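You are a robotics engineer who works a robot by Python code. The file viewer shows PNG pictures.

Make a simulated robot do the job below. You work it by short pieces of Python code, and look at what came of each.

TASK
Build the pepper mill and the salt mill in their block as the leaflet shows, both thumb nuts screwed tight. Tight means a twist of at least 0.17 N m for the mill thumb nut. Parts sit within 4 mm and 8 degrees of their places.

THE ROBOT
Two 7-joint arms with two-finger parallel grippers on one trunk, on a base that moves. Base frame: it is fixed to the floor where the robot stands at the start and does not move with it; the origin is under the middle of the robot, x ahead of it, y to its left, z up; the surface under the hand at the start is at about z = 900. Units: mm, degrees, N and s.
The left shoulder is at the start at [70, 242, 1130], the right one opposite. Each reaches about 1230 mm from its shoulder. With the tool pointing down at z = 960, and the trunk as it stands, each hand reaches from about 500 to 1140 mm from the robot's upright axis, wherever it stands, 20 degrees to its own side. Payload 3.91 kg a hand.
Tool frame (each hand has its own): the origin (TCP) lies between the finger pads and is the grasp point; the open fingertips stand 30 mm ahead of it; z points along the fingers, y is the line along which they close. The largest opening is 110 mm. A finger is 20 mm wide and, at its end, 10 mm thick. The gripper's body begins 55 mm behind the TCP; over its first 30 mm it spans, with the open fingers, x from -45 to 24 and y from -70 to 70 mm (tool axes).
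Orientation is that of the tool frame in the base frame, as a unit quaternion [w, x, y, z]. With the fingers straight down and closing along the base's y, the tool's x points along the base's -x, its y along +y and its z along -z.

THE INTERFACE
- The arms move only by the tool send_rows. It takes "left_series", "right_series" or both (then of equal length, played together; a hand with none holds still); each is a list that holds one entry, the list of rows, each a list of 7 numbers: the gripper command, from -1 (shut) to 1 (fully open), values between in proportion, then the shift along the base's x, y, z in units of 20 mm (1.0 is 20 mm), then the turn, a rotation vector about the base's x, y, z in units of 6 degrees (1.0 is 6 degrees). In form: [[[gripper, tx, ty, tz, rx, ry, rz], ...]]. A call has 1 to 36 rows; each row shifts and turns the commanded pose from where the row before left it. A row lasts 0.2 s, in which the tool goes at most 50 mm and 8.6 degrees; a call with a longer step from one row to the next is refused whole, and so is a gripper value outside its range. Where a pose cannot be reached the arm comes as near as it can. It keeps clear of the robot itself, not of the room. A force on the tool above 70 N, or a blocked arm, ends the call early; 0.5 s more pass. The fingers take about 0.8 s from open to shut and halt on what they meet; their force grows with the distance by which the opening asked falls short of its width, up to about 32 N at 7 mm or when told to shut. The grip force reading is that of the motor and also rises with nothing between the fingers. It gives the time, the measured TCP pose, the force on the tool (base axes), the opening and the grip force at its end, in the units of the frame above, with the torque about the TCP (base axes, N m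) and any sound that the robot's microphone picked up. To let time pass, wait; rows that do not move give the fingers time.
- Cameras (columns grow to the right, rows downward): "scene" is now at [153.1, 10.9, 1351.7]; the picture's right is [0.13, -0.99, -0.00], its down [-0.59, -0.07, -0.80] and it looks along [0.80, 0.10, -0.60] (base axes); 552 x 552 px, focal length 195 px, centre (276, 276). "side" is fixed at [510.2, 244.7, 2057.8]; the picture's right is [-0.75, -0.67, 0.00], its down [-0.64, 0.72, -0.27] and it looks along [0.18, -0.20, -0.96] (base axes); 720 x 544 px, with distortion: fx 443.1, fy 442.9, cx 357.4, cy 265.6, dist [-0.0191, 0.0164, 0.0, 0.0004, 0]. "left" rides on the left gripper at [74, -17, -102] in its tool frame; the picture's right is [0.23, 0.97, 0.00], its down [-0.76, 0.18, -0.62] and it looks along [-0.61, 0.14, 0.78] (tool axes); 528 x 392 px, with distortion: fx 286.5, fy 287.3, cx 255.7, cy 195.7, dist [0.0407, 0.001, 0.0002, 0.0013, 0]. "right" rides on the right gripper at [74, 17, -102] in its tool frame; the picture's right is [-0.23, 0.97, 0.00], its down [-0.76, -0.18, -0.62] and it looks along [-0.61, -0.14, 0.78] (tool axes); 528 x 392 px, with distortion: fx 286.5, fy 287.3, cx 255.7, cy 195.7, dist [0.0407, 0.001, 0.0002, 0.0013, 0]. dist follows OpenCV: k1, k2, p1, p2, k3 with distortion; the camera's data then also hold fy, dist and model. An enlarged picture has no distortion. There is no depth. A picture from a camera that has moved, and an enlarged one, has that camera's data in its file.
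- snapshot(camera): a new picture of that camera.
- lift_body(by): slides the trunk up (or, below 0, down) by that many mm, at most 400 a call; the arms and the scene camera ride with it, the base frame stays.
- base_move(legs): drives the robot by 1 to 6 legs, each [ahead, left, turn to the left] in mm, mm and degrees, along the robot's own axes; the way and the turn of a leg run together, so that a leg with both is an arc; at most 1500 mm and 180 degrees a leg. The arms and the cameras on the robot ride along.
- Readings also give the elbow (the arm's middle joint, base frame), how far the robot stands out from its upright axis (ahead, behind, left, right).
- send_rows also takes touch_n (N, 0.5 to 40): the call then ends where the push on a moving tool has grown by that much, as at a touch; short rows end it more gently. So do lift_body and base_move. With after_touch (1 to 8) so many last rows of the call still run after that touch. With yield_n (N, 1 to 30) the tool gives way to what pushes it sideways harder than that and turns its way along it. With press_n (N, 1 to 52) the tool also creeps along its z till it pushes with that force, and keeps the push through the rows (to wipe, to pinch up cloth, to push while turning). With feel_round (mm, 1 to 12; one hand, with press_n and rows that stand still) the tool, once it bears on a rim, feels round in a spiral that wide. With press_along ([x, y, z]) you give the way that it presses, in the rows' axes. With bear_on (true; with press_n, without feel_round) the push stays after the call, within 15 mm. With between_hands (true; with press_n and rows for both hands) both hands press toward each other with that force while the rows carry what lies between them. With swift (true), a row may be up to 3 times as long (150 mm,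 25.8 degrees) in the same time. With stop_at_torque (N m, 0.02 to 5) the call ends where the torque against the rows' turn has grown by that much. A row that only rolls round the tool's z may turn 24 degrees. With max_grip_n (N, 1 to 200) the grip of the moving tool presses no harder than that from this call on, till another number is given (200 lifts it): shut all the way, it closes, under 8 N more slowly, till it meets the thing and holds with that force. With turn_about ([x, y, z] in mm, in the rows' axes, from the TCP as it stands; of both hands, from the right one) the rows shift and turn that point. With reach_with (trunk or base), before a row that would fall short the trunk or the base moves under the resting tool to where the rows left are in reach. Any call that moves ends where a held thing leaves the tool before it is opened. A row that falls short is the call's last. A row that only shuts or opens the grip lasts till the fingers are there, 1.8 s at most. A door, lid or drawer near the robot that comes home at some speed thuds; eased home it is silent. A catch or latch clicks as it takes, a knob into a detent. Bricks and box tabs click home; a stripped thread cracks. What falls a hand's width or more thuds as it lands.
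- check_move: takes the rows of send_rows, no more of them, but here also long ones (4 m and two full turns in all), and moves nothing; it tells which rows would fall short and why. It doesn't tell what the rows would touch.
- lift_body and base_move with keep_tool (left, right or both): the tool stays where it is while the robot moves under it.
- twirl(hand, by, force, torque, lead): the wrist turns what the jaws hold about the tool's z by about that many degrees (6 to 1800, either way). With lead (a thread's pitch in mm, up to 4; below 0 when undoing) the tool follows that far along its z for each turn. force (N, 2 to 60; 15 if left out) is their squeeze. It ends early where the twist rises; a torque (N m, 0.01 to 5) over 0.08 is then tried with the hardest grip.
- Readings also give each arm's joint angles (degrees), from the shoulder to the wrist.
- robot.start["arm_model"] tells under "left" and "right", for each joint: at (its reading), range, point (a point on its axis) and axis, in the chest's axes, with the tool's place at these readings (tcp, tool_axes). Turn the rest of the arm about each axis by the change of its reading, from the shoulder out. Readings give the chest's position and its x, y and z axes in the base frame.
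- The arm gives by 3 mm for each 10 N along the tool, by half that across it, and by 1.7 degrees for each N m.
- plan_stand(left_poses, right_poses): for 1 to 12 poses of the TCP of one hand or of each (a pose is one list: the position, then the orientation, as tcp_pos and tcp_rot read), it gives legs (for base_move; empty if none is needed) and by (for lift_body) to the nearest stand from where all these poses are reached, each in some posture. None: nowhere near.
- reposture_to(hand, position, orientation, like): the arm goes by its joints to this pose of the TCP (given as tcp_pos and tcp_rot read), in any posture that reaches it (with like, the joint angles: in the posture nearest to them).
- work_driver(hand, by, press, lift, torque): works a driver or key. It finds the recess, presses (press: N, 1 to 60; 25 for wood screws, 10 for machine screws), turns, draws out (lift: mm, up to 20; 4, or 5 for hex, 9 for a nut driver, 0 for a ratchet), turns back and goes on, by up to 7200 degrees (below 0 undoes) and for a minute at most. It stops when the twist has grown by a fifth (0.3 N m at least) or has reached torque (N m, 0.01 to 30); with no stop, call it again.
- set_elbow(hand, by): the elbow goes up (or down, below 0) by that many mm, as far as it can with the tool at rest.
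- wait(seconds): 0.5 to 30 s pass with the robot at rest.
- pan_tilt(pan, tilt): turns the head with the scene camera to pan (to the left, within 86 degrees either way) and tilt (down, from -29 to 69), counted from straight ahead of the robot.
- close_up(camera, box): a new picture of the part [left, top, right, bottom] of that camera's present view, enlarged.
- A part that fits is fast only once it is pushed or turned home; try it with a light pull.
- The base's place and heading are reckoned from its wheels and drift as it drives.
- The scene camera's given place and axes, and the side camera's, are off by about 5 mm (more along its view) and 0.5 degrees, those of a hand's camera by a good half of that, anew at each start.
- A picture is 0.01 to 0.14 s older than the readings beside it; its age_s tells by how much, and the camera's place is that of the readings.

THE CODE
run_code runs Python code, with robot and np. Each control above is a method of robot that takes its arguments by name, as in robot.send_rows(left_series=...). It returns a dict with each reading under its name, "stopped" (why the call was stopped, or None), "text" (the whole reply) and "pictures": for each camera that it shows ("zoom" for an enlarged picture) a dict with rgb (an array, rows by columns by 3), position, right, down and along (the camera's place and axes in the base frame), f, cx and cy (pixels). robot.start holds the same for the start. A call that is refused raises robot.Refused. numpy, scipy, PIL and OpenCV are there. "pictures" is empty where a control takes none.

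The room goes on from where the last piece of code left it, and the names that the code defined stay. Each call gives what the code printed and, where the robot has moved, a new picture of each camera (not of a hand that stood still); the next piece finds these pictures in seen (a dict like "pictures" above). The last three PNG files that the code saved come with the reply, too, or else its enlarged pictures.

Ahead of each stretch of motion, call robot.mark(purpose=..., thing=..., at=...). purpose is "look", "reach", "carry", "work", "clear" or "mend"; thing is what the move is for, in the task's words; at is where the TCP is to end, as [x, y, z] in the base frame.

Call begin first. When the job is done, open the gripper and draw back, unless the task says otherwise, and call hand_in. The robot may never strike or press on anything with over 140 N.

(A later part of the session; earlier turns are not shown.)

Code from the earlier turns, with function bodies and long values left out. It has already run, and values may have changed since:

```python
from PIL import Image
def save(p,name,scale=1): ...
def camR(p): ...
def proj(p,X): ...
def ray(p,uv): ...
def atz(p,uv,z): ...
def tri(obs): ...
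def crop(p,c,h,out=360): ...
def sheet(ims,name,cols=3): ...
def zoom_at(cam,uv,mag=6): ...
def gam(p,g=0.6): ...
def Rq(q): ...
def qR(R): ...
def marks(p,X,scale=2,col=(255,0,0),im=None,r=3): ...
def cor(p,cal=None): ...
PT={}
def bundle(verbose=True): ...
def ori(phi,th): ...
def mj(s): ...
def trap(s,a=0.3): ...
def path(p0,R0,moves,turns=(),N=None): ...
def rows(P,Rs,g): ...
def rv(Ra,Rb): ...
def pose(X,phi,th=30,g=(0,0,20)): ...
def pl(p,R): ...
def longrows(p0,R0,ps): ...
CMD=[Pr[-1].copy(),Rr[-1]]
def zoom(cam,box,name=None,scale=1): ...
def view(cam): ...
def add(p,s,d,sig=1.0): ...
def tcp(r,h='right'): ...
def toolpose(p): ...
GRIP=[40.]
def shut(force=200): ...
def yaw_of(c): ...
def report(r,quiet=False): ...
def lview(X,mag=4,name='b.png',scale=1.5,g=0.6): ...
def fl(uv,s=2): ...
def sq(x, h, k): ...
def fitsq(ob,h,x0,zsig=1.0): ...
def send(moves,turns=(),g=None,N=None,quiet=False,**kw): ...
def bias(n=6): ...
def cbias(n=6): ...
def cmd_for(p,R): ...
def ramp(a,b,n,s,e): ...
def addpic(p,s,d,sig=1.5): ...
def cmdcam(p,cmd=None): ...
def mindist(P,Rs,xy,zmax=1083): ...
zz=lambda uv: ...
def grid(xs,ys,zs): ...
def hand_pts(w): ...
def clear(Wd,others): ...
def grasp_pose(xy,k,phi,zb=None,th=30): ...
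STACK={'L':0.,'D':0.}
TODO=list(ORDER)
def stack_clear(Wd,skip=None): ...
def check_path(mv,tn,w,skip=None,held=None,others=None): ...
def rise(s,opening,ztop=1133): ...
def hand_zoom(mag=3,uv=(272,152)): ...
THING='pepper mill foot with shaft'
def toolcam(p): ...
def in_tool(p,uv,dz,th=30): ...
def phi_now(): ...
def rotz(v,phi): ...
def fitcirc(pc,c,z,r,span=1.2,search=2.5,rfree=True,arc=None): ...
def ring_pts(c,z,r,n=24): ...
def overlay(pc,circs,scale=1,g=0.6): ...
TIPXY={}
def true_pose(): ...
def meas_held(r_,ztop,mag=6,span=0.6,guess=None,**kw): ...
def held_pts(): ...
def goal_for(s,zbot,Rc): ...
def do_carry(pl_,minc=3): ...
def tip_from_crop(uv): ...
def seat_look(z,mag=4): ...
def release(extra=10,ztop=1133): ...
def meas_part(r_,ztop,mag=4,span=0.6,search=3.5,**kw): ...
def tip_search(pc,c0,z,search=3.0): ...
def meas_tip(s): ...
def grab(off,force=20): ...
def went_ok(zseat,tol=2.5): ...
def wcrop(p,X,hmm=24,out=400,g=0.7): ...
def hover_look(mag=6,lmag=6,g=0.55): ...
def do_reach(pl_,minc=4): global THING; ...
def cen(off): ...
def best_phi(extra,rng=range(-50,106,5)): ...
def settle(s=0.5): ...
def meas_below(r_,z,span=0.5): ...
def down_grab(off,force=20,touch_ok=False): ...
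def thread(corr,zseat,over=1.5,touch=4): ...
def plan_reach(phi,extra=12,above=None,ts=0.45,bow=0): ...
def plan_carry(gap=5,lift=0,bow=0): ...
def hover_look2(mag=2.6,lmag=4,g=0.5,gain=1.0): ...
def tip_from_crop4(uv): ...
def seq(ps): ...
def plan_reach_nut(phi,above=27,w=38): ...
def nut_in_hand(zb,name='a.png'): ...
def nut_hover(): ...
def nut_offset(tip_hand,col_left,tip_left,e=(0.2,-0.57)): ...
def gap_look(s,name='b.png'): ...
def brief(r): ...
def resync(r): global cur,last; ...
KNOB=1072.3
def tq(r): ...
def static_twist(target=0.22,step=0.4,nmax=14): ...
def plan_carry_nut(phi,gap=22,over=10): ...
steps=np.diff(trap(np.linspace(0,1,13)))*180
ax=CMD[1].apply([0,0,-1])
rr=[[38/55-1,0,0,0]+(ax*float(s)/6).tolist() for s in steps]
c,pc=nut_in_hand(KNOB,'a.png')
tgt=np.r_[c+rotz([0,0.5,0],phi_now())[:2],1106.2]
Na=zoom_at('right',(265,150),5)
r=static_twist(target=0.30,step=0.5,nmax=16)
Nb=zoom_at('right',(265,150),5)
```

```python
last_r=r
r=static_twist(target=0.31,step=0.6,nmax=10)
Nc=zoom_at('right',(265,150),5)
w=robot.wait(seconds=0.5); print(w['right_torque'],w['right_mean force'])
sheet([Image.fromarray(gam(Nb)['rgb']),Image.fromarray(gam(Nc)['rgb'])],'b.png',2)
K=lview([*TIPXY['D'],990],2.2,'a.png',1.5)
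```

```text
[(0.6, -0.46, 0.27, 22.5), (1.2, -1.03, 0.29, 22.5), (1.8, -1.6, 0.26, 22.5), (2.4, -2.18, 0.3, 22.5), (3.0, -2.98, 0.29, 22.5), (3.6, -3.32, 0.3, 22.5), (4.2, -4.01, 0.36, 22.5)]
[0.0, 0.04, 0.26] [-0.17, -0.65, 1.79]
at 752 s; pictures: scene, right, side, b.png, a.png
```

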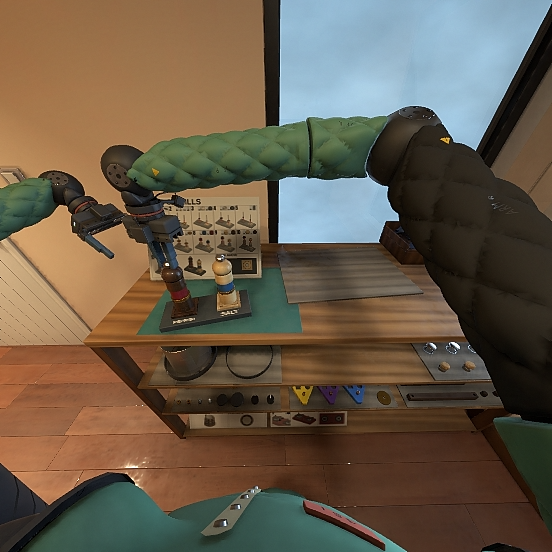

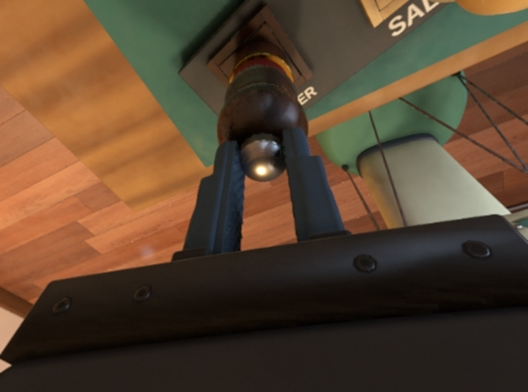

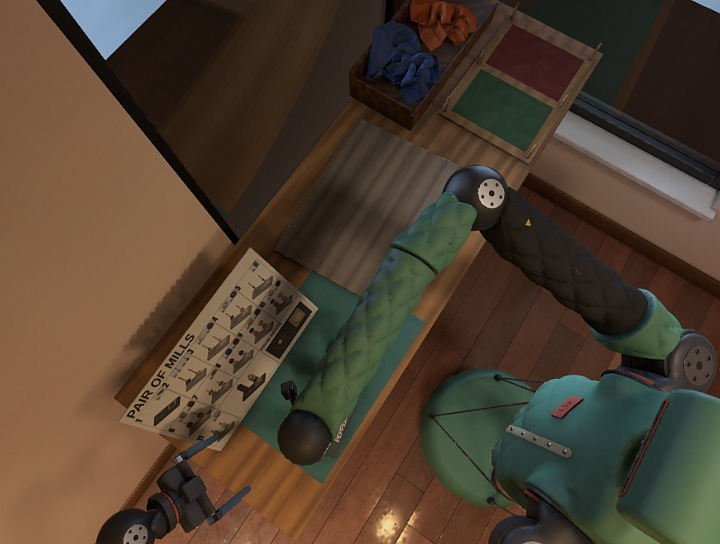

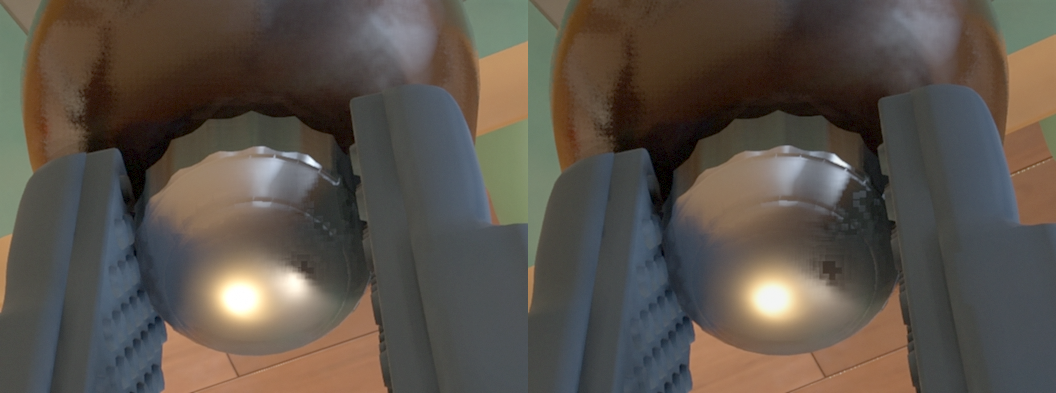

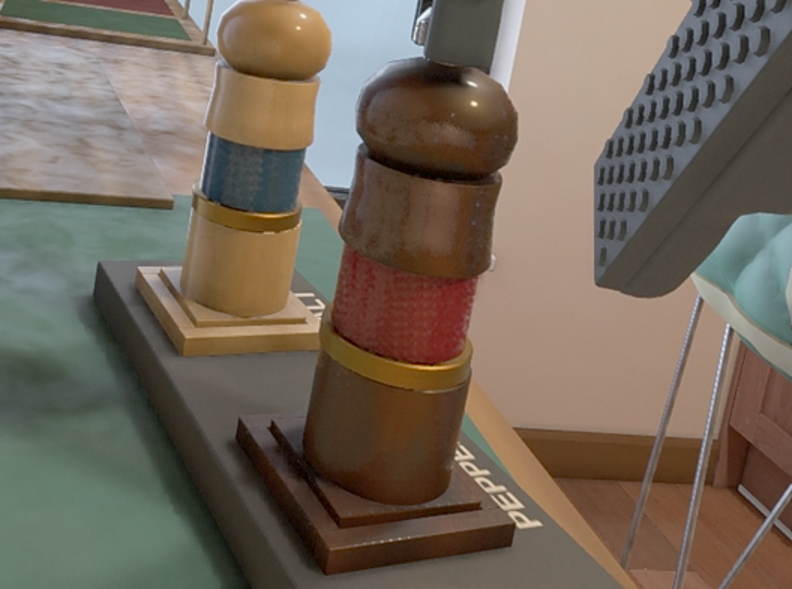

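```python
resync(w); TODO.clear(); STACK['D']=162
mv=[([0,0,50],4,6),([-15,-400,0],9,16)]; tn=[(rv(CMD[1],ori(50,20)),10,14)]
print(check_path(mv,tn,70,skip='D',others=[]))
robot.mark(purpose='clear',thing=THING,at=(CMD[0]+[-15,-400,50]).tolist())
send(mv,tn,g=[40]*9+[110]*16)
Bz=zoom('side',[280,320,400,470]); marks(cor(gam(Bz,0.7)),[PT[k] for k in('bA','bB','bC','bD','sA','sB','sC','sD','pA','pB','pC','pD')],1.3,r=4).save('a.png')
Sz=zoom('scene',[150,245,260,340]); save(gam(Sz,0.7),'b.png',1.7)
K=lview([550,285,1005],1.8,'c.png',2)
```

```text
[ 526.69  346.79 1106.38] phi -5.811060789385095 tilt [-0.24 -0.16  0.  ] [-0.18  1.01 -0.96]
   clearances {} every row is in reach
(25, 'every row is in reach')
t 758.2 stop None tcp [ 513.2  -53.9 1154.4] F [0.1, -0.4, -0.7] open 109.2 gf 0.0 []
   read-cmd [ 1.51 -0.69 -1.98] [ 0.13  0.18 -0.78] cam-cmd [ 1.05 -1.36 -1.48] [ 0.05  0.26 -0.7 ] elbow [456.2, -602.1, 1263.1] j [107.5, 45.3, -79.4, 135.9, -78.8, 82.0, 44.1]
at 758 s; pictures: scene, right, side, a.png, b.png, c.png
```

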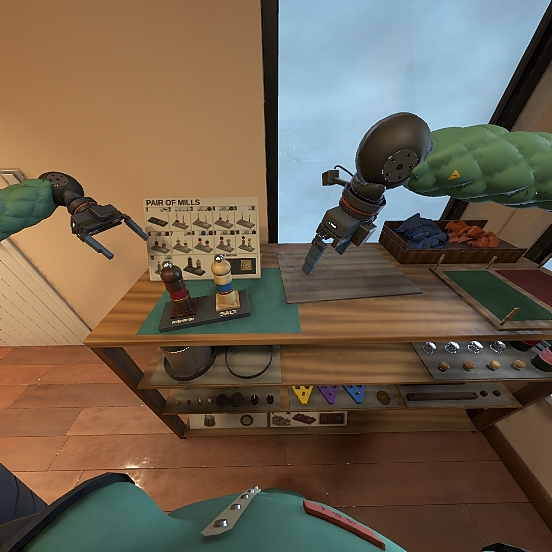

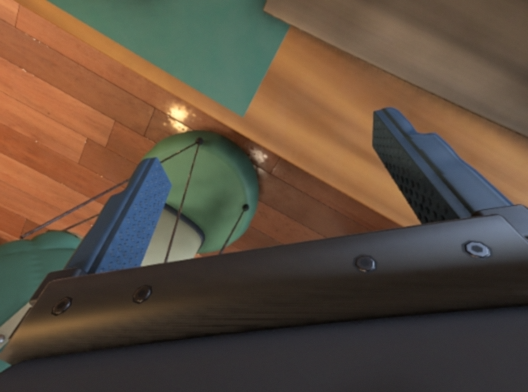

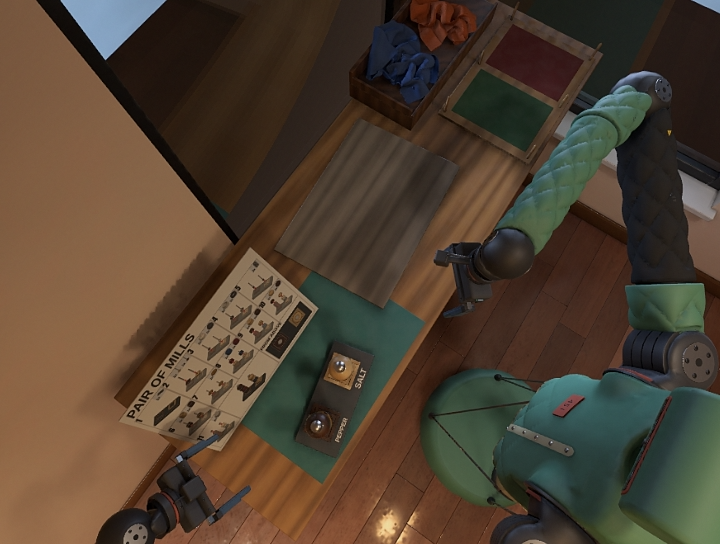

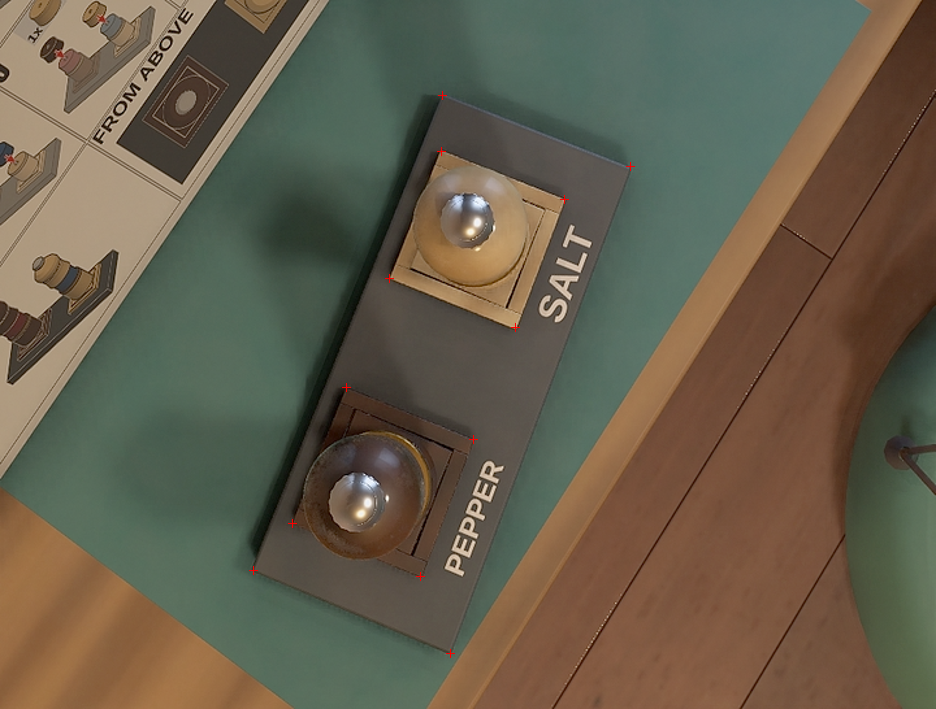

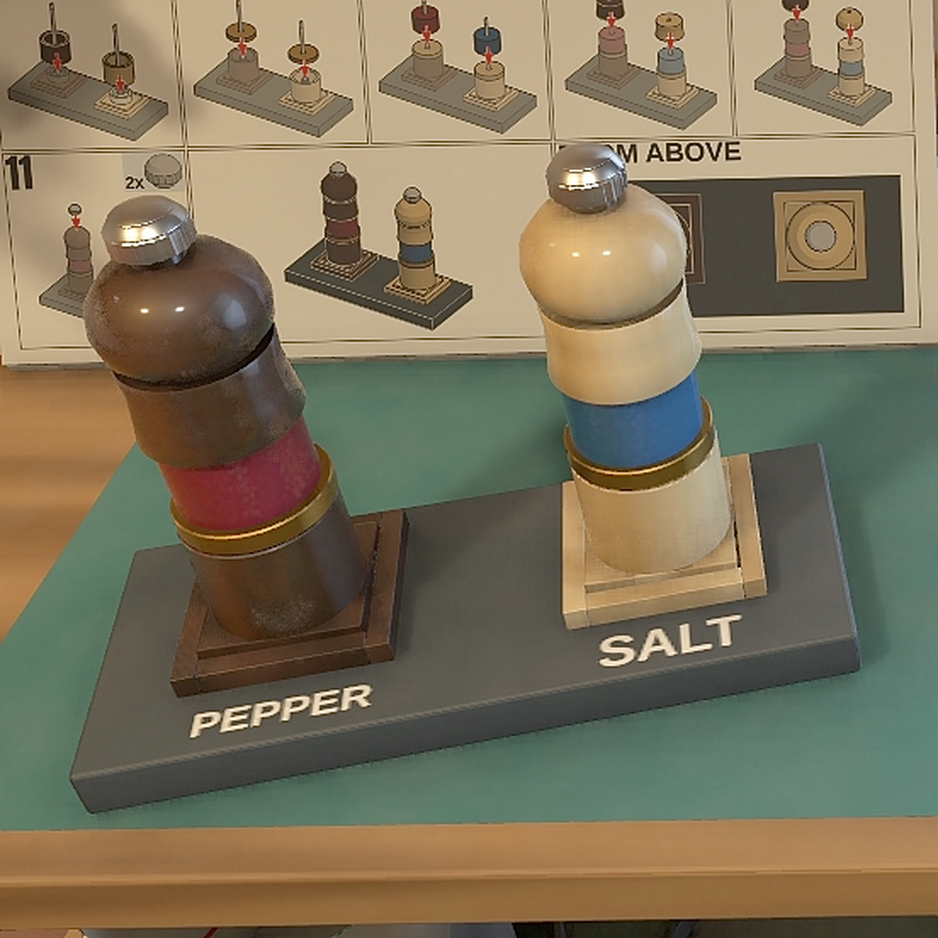

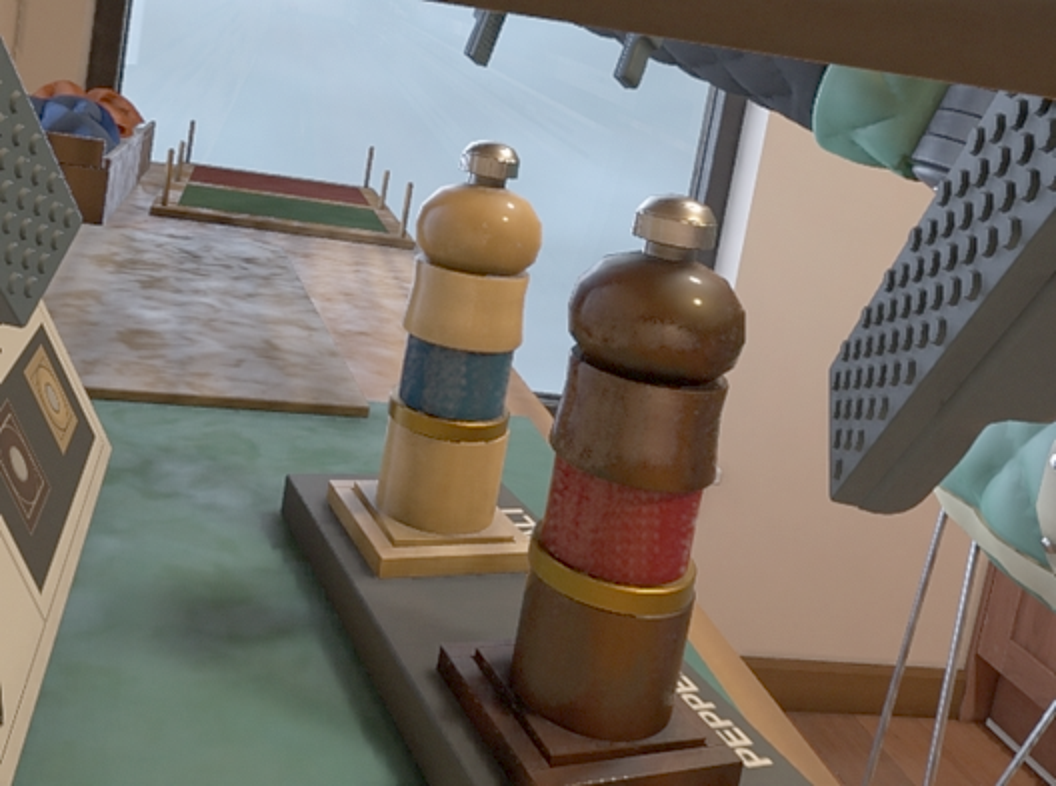

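Request:
hand_in()

```text
Handed in.
```

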